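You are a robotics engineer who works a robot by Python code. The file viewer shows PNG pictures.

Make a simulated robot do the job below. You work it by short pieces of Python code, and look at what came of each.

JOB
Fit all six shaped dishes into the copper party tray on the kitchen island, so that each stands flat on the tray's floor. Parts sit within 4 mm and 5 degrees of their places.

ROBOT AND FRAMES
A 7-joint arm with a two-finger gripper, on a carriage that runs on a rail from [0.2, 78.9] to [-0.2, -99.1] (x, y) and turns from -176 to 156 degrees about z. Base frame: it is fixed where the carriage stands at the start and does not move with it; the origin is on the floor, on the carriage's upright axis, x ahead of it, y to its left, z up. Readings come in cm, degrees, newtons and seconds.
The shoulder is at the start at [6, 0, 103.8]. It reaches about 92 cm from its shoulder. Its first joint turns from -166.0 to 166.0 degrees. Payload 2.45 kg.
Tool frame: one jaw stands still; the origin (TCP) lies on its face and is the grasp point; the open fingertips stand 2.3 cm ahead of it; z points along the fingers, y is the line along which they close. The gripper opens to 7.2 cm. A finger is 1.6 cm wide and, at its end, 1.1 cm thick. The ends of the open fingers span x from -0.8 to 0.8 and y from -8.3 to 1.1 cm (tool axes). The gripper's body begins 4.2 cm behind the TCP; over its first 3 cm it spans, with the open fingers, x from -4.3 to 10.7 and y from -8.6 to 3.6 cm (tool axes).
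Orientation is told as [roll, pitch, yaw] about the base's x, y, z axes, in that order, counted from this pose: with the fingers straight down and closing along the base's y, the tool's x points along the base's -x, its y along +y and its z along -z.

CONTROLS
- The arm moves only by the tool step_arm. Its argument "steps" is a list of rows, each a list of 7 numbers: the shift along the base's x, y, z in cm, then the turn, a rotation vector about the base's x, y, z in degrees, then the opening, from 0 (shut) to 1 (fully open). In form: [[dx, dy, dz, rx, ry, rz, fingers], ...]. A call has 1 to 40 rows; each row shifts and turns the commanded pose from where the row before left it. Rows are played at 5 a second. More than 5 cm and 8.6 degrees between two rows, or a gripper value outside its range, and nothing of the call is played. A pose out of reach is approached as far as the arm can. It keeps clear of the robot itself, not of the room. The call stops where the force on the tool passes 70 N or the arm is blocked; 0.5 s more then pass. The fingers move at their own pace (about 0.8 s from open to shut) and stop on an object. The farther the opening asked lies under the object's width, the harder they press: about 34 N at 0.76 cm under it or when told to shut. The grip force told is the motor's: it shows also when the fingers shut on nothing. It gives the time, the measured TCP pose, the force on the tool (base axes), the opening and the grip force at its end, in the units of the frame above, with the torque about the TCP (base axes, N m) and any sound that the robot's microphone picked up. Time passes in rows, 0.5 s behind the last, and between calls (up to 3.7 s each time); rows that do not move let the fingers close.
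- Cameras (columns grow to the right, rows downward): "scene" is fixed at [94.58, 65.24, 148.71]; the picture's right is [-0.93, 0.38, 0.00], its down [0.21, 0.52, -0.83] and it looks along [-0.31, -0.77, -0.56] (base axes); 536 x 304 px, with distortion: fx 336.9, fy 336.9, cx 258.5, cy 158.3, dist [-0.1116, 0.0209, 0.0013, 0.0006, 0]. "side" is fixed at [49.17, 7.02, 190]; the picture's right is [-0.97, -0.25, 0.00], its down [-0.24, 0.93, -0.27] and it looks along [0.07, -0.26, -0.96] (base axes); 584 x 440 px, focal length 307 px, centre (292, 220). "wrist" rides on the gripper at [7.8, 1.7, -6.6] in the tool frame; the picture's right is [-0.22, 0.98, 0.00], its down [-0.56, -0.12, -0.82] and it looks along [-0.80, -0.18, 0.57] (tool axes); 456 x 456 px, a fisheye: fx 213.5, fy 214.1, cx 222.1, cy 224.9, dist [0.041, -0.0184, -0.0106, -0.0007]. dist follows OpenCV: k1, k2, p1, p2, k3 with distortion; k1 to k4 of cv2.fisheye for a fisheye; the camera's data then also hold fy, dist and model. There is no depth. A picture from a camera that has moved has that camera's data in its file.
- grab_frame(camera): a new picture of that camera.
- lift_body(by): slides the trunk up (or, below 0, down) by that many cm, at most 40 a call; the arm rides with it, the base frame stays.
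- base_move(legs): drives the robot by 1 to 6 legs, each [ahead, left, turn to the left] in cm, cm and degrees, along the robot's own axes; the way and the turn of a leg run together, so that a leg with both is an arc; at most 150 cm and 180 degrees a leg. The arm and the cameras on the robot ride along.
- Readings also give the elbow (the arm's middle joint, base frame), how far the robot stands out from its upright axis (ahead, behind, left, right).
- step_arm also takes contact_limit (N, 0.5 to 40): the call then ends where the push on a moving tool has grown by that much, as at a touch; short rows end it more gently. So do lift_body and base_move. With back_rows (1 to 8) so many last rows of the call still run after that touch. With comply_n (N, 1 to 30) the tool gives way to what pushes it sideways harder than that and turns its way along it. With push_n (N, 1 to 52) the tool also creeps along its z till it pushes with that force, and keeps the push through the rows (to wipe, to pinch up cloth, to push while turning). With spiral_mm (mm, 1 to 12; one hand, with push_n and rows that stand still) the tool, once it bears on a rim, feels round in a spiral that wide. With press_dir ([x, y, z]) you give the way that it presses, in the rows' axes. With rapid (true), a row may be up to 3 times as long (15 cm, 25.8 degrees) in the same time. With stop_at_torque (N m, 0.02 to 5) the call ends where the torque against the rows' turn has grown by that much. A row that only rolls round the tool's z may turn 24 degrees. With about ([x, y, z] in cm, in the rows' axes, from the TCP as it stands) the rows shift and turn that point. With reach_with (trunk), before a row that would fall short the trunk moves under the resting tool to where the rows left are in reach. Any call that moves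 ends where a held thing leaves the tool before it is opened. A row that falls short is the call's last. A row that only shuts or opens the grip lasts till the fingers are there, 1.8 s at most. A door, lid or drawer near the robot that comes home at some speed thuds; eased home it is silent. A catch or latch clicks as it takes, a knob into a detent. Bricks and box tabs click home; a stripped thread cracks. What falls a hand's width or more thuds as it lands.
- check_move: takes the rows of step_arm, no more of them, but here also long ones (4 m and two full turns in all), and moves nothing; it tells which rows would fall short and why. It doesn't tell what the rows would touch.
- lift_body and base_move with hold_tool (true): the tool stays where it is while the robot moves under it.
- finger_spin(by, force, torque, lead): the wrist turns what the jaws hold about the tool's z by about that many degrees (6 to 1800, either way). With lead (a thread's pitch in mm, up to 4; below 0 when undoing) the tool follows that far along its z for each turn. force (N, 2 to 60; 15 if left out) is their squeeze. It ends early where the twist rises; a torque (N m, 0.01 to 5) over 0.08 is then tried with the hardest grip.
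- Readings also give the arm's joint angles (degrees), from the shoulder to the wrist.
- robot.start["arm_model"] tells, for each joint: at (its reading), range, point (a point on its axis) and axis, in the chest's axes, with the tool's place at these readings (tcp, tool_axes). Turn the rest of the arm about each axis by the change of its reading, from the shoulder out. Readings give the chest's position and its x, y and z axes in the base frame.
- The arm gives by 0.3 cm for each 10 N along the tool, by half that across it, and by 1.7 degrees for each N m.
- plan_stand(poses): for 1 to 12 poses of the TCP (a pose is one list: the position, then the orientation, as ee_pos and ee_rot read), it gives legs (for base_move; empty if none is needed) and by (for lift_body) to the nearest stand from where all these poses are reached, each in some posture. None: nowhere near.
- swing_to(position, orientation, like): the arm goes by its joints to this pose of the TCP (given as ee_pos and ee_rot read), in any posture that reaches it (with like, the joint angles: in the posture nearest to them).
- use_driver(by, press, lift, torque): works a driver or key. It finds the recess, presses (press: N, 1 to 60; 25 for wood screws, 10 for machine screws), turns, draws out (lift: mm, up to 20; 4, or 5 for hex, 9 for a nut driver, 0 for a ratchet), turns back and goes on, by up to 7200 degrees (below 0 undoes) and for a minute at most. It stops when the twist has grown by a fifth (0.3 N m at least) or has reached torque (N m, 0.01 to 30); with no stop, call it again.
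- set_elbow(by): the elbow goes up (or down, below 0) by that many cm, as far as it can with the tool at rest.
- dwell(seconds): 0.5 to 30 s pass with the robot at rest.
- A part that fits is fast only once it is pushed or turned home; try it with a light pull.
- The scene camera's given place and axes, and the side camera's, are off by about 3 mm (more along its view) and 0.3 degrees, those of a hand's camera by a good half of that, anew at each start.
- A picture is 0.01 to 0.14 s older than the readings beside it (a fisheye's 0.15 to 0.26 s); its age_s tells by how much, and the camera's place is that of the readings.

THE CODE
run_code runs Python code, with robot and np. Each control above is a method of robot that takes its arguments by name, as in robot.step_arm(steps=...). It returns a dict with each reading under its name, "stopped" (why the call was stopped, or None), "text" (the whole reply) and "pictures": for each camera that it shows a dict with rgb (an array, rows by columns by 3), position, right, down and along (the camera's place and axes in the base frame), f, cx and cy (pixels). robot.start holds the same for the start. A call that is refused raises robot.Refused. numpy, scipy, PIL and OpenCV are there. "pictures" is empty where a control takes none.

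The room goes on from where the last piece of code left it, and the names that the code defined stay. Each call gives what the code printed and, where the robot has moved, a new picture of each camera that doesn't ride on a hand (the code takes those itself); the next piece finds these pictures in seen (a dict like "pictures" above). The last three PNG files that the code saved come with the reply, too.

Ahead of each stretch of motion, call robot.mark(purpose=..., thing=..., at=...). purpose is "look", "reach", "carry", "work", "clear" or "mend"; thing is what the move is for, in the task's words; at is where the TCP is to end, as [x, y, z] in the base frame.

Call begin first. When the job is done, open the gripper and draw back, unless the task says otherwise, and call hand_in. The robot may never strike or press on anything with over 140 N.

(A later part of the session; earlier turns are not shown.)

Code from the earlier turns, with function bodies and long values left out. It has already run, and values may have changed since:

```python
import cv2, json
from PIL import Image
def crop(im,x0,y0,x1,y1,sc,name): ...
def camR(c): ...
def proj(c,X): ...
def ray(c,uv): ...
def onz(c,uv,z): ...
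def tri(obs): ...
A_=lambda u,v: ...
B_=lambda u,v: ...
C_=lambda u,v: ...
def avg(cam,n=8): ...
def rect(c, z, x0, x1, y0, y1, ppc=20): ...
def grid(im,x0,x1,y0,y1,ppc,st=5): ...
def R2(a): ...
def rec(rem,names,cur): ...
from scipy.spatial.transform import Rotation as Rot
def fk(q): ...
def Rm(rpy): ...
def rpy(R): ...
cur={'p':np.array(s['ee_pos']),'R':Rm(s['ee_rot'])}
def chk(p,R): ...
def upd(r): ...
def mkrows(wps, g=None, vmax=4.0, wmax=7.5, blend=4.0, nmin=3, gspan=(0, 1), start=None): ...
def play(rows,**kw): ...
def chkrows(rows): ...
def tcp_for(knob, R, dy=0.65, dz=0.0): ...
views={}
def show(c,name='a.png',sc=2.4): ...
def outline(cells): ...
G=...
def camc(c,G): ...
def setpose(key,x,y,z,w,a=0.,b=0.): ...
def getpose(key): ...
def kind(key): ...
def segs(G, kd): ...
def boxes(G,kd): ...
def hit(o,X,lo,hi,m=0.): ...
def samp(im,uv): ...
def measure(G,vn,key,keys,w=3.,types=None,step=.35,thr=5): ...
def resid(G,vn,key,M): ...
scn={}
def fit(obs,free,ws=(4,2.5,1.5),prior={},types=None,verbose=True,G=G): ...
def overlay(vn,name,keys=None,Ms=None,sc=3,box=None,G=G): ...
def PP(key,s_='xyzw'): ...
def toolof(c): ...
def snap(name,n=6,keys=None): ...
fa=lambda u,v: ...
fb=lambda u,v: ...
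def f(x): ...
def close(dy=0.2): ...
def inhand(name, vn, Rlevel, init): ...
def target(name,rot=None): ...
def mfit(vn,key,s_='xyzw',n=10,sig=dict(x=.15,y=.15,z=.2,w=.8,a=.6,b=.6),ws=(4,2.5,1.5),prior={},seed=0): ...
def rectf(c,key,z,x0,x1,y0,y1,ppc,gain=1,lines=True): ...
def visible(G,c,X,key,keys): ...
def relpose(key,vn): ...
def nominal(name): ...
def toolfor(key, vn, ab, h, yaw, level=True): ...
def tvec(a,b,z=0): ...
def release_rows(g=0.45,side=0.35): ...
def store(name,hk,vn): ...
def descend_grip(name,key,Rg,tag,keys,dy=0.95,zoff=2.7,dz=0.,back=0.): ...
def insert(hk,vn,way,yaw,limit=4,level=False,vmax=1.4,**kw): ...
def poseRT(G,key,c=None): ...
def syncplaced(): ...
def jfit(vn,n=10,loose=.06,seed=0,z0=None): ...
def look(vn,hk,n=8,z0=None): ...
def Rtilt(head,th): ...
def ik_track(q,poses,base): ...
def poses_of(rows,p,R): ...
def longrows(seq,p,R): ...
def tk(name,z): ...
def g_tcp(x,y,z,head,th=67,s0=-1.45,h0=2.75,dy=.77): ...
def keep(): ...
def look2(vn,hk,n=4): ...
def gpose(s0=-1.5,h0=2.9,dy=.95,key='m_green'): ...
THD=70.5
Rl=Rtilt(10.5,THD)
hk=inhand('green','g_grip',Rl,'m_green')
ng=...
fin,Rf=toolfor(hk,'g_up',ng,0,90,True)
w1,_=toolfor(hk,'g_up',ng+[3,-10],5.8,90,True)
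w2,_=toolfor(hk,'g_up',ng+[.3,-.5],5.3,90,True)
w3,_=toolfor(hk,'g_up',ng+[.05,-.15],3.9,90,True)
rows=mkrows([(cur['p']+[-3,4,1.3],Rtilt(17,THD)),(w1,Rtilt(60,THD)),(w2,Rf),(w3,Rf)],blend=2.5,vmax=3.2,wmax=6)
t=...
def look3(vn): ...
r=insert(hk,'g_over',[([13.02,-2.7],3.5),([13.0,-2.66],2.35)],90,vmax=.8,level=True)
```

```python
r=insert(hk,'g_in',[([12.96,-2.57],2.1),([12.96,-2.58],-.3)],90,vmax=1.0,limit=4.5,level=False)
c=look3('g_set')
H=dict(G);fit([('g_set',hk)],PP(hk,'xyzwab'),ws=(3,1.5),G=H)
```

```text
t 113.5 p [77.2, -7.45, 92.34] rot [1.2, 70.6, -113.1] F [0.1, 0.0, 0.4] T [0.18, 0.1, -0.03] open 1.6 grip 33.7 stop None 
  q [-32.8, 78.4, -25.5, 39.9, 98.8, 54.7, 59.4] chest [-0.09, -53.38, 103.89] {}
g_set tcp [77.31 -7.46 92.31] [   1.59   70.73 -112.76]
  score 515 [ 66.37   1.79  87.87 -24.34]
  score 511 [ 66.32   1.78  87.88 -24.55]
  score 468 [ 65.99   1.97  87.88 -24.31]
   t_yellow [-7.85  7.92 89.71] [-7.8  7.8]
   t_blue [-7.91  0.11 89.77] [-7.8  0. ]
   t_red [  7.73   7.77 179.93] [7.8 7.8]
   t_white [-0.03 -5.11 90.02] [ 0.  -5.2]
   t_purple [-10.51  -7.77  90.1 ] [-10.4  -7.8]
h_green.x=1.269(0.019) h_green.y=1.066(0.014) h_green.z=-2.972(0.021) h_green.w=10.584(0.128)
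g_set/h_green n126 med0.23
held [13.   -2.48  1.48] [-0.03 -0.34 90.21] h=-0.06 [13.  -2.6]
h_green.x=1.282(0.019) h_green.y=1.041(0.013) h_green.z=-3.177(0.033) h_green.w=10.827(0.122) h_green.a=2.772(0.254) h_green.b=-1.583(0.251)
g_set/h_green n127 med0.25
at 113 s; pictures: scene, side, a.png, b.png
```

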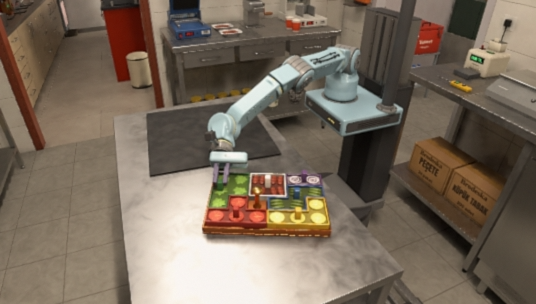

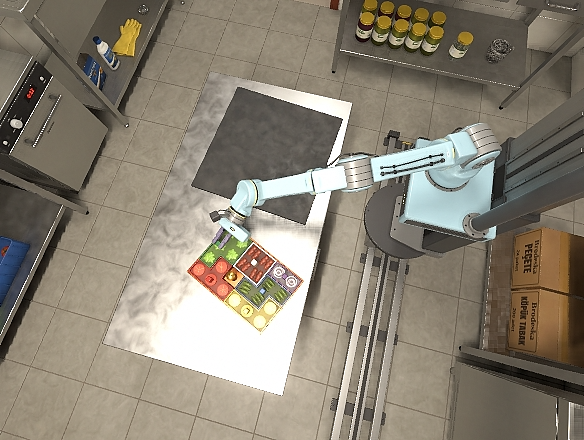

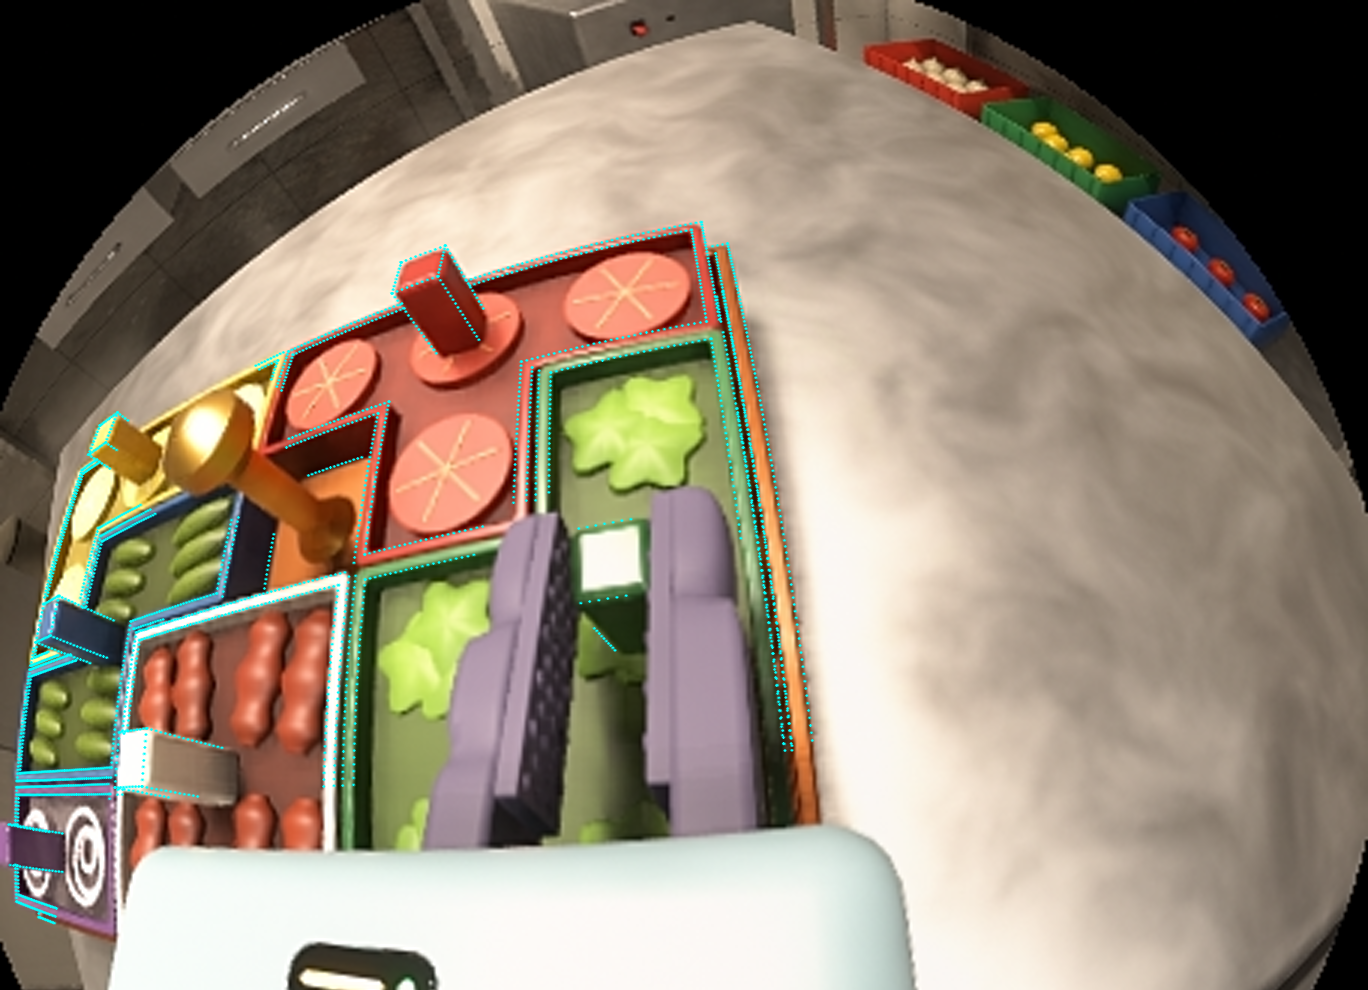

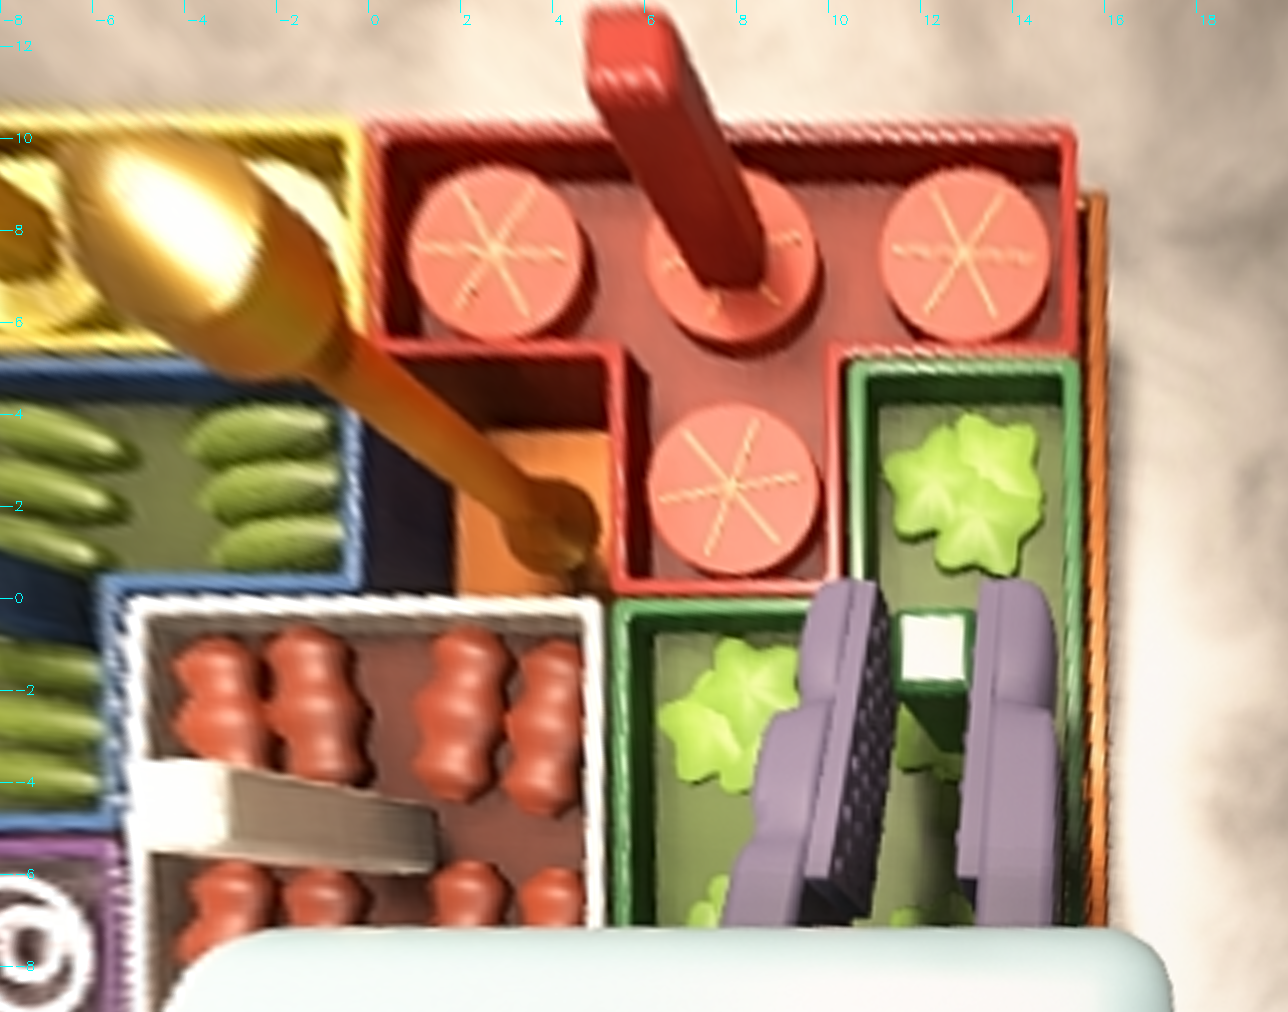

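```python
keep();store('green',hk,'g_set');syncplaced()
p0=cur['p'].copy();end=p0+tvec(0,-9,12)
robot.mark(purpose='clear',thing='green dish',at=[float(v) for v in end])
rr,d=release_rows(g=.55,side=.3);cur['g']=.55
rows=rr+mkrows([(p0+d+tvec(0,-1,3.5),cur['R']),(end,Rtilt(63,55))],start=(p0+d,cur['R']),vmax=3,blend=2,g=1.0,gspan=(.55,1))
t=chkrows(rows);print(t)
play(rows)
c=snap('final',keys=['tray']+syncplaced());jfit('final',6,loose=.2)
for k in scn['final'][1:]:
    H=dict(G);fit([('final',k)],PP(k,'zab'),ws=(2,1.5),G=H)
overlay('final','a.png',sc=3,box=(0,0,456,330))
sd4=avg('side');sc4=avg('scene')
crop(np.clip(sc4['rgb'],0,255).astype(np.uint8),190,150,345,250,8,'b.png')
Image.fromarray(rectf(sd4,'tray',1.54,-19,19,-13,14,32)).save('c.png')
```

```text
every row is in reach
t 116.5 p [73.47, -15.71, 103.97] rot [0.0, 55.0, -116.8] F [0.1, 0.1, 0.0] T [-0.02, -0.01, 0.02] open 7.21 grip 0.1 stop None 
  q [-38.6, 57.8, -37.9, 62.8, 77.2, 63.6, 71.5] chest [-0.13, -53.27, 103.85] {}
final tcp [ 73.53 -15.7  104.12] [   0.37   54.87 -116.55]
  score 911 [ 66.38   1.97  87.86 -24.19]
  score 909 [ 66.38   1.97  87.86 -24.18]
  score 907 [ 66.38   1.97  87.86 -24.18]
   t_yellow [-7.86  7.86 89.89] [-7.8  7.8]
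   t_blue [-7.98  0.07 90.01] [-7.8  0. ]
   t_red [  7.67   7.79 179.99] [7.8 7.8]
   t_white [-0.17 -5.16 90.09] [ 0.  -5.2]
   t_purple [-10.6   -7.83  89.82] [-10.4  -7.8]
   t_green [12.94 -2.54 90.23] [13.  -2.6]
t_yellow.z=-0.010(0.035) t_yellow.a=0.140(0.703) t_yellow.b=-0.054(0.736)
final/t_yellow n101 med0.17
t_blue.z=0.001(0.019) t_blue.a=0.057(0.295) t_blue.b=0.017(0.323)
final/t_blue n192 med0.15
t_red.z=0.005(0.015) t_red.a=-0.037(0.267) t_red.b=0.157(0.220)
final/t_red n204 med0.16
t_white.z=-0.006(0.021) t_white.a=-0.086(0.249) t_white.b=-0.193(0.324)
final/t_white n195 med0.14
t_purple.z=-0.003(0.050) t_purple.a=0.081(1.081) t_purple.b=-0.262(1.093)
final/t_purple n52 med0.14
t_green.z=-0.038(0.058) t_green.a=0.335(0.583) t_green.b=-0.186(0.418)
final/t_green n242 med0.22
at 117 s; pictures: scene, side, a.png, b.png, c.png
```

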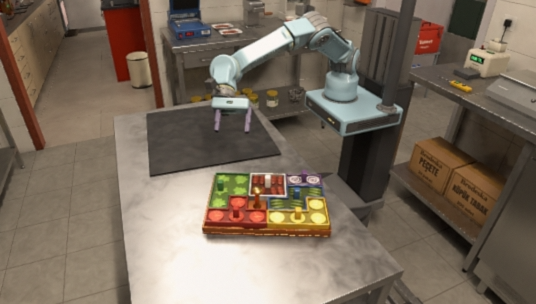

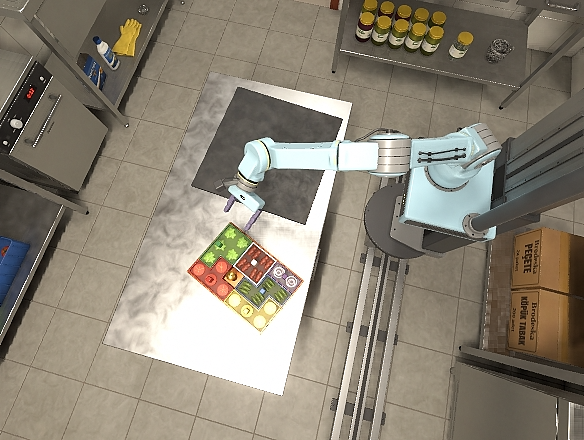

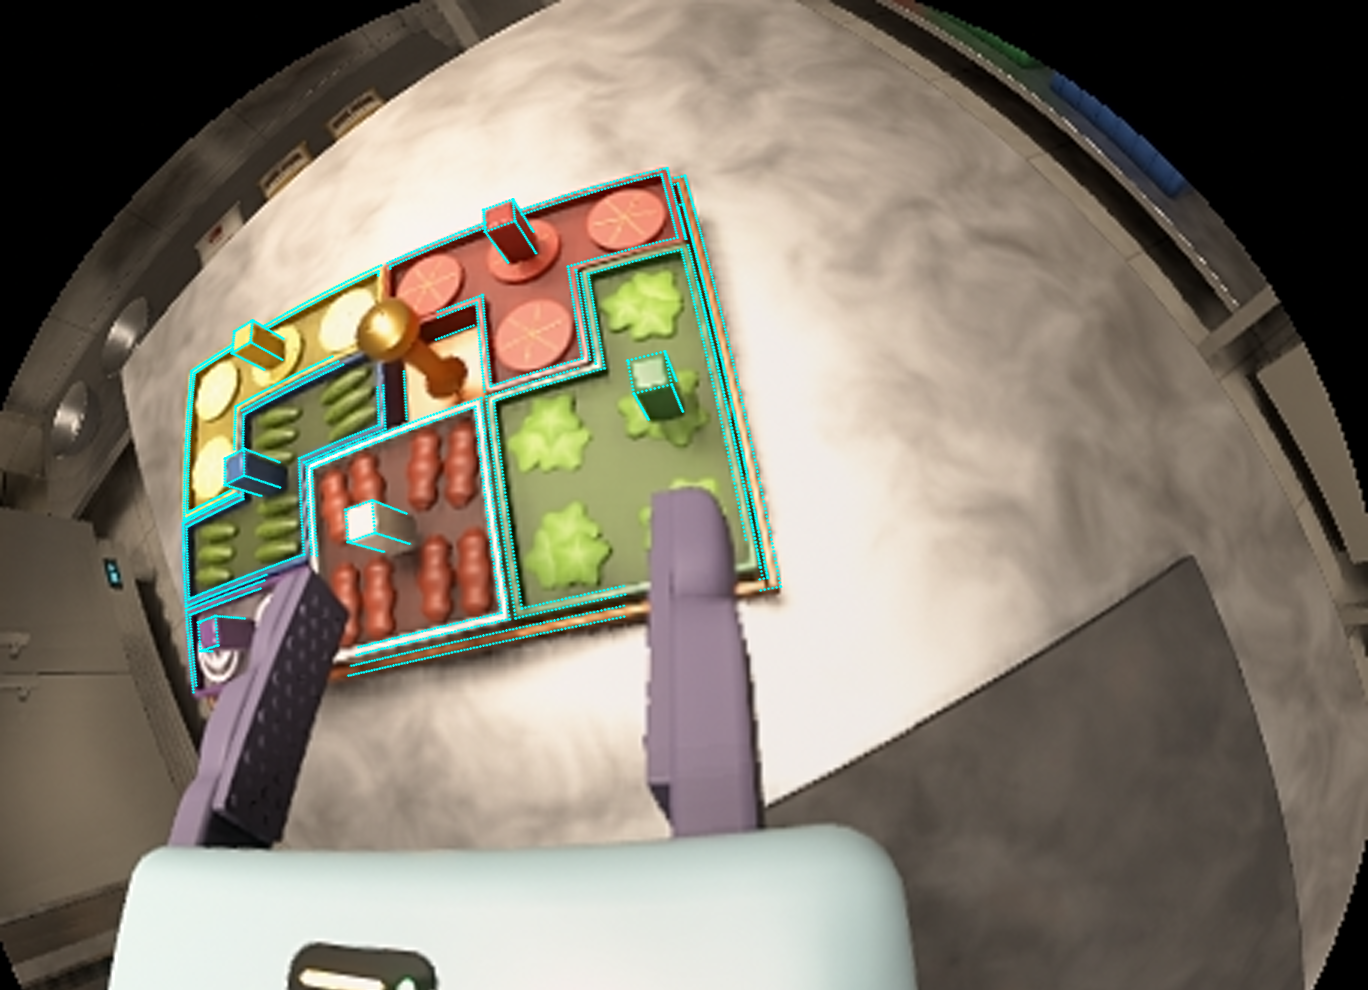

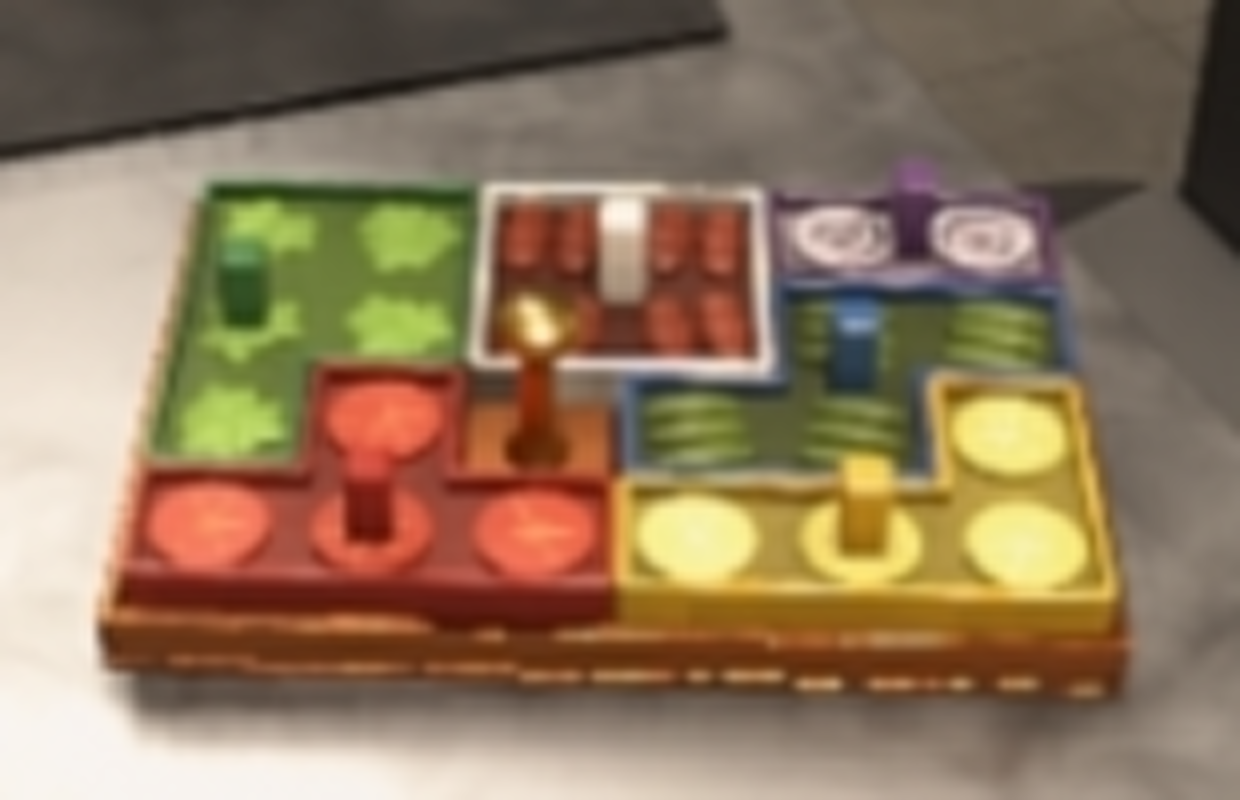

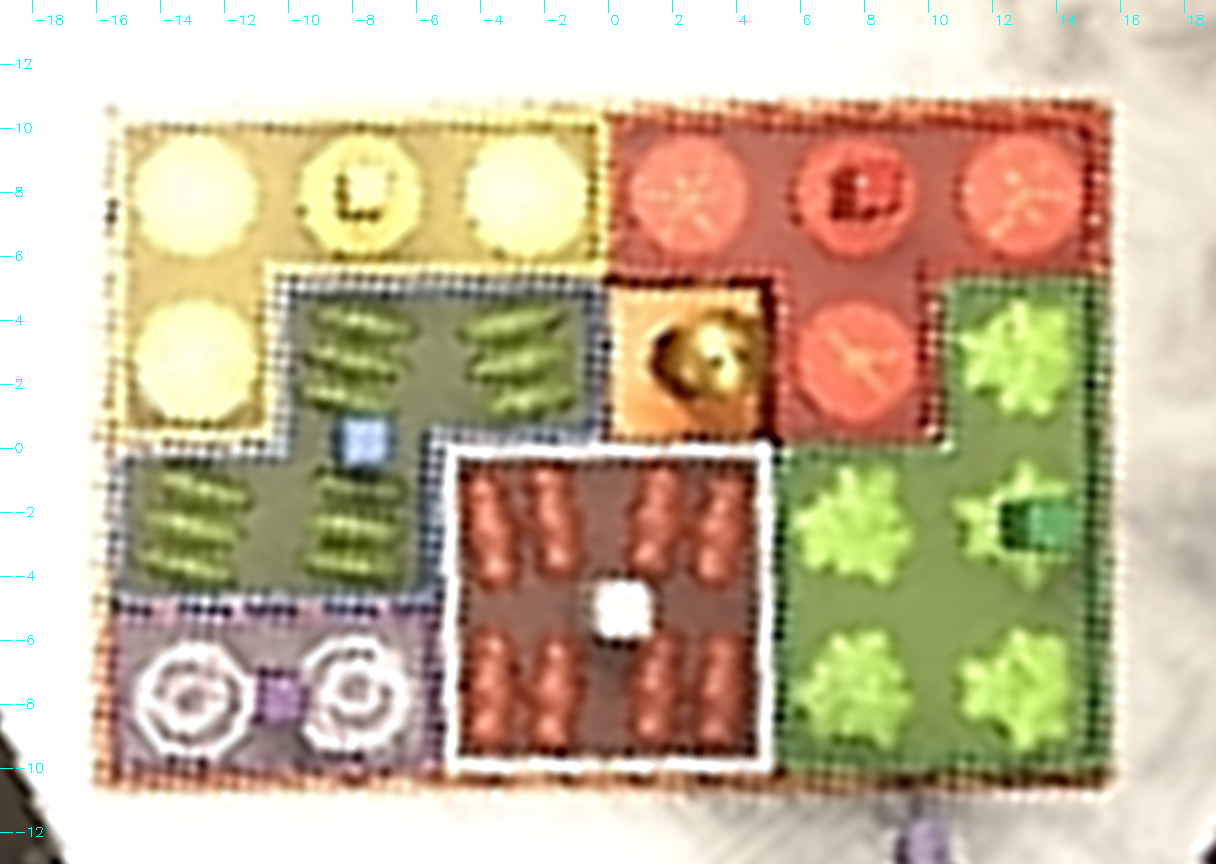

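Request:
hand_in()

```text
Handed in.
```

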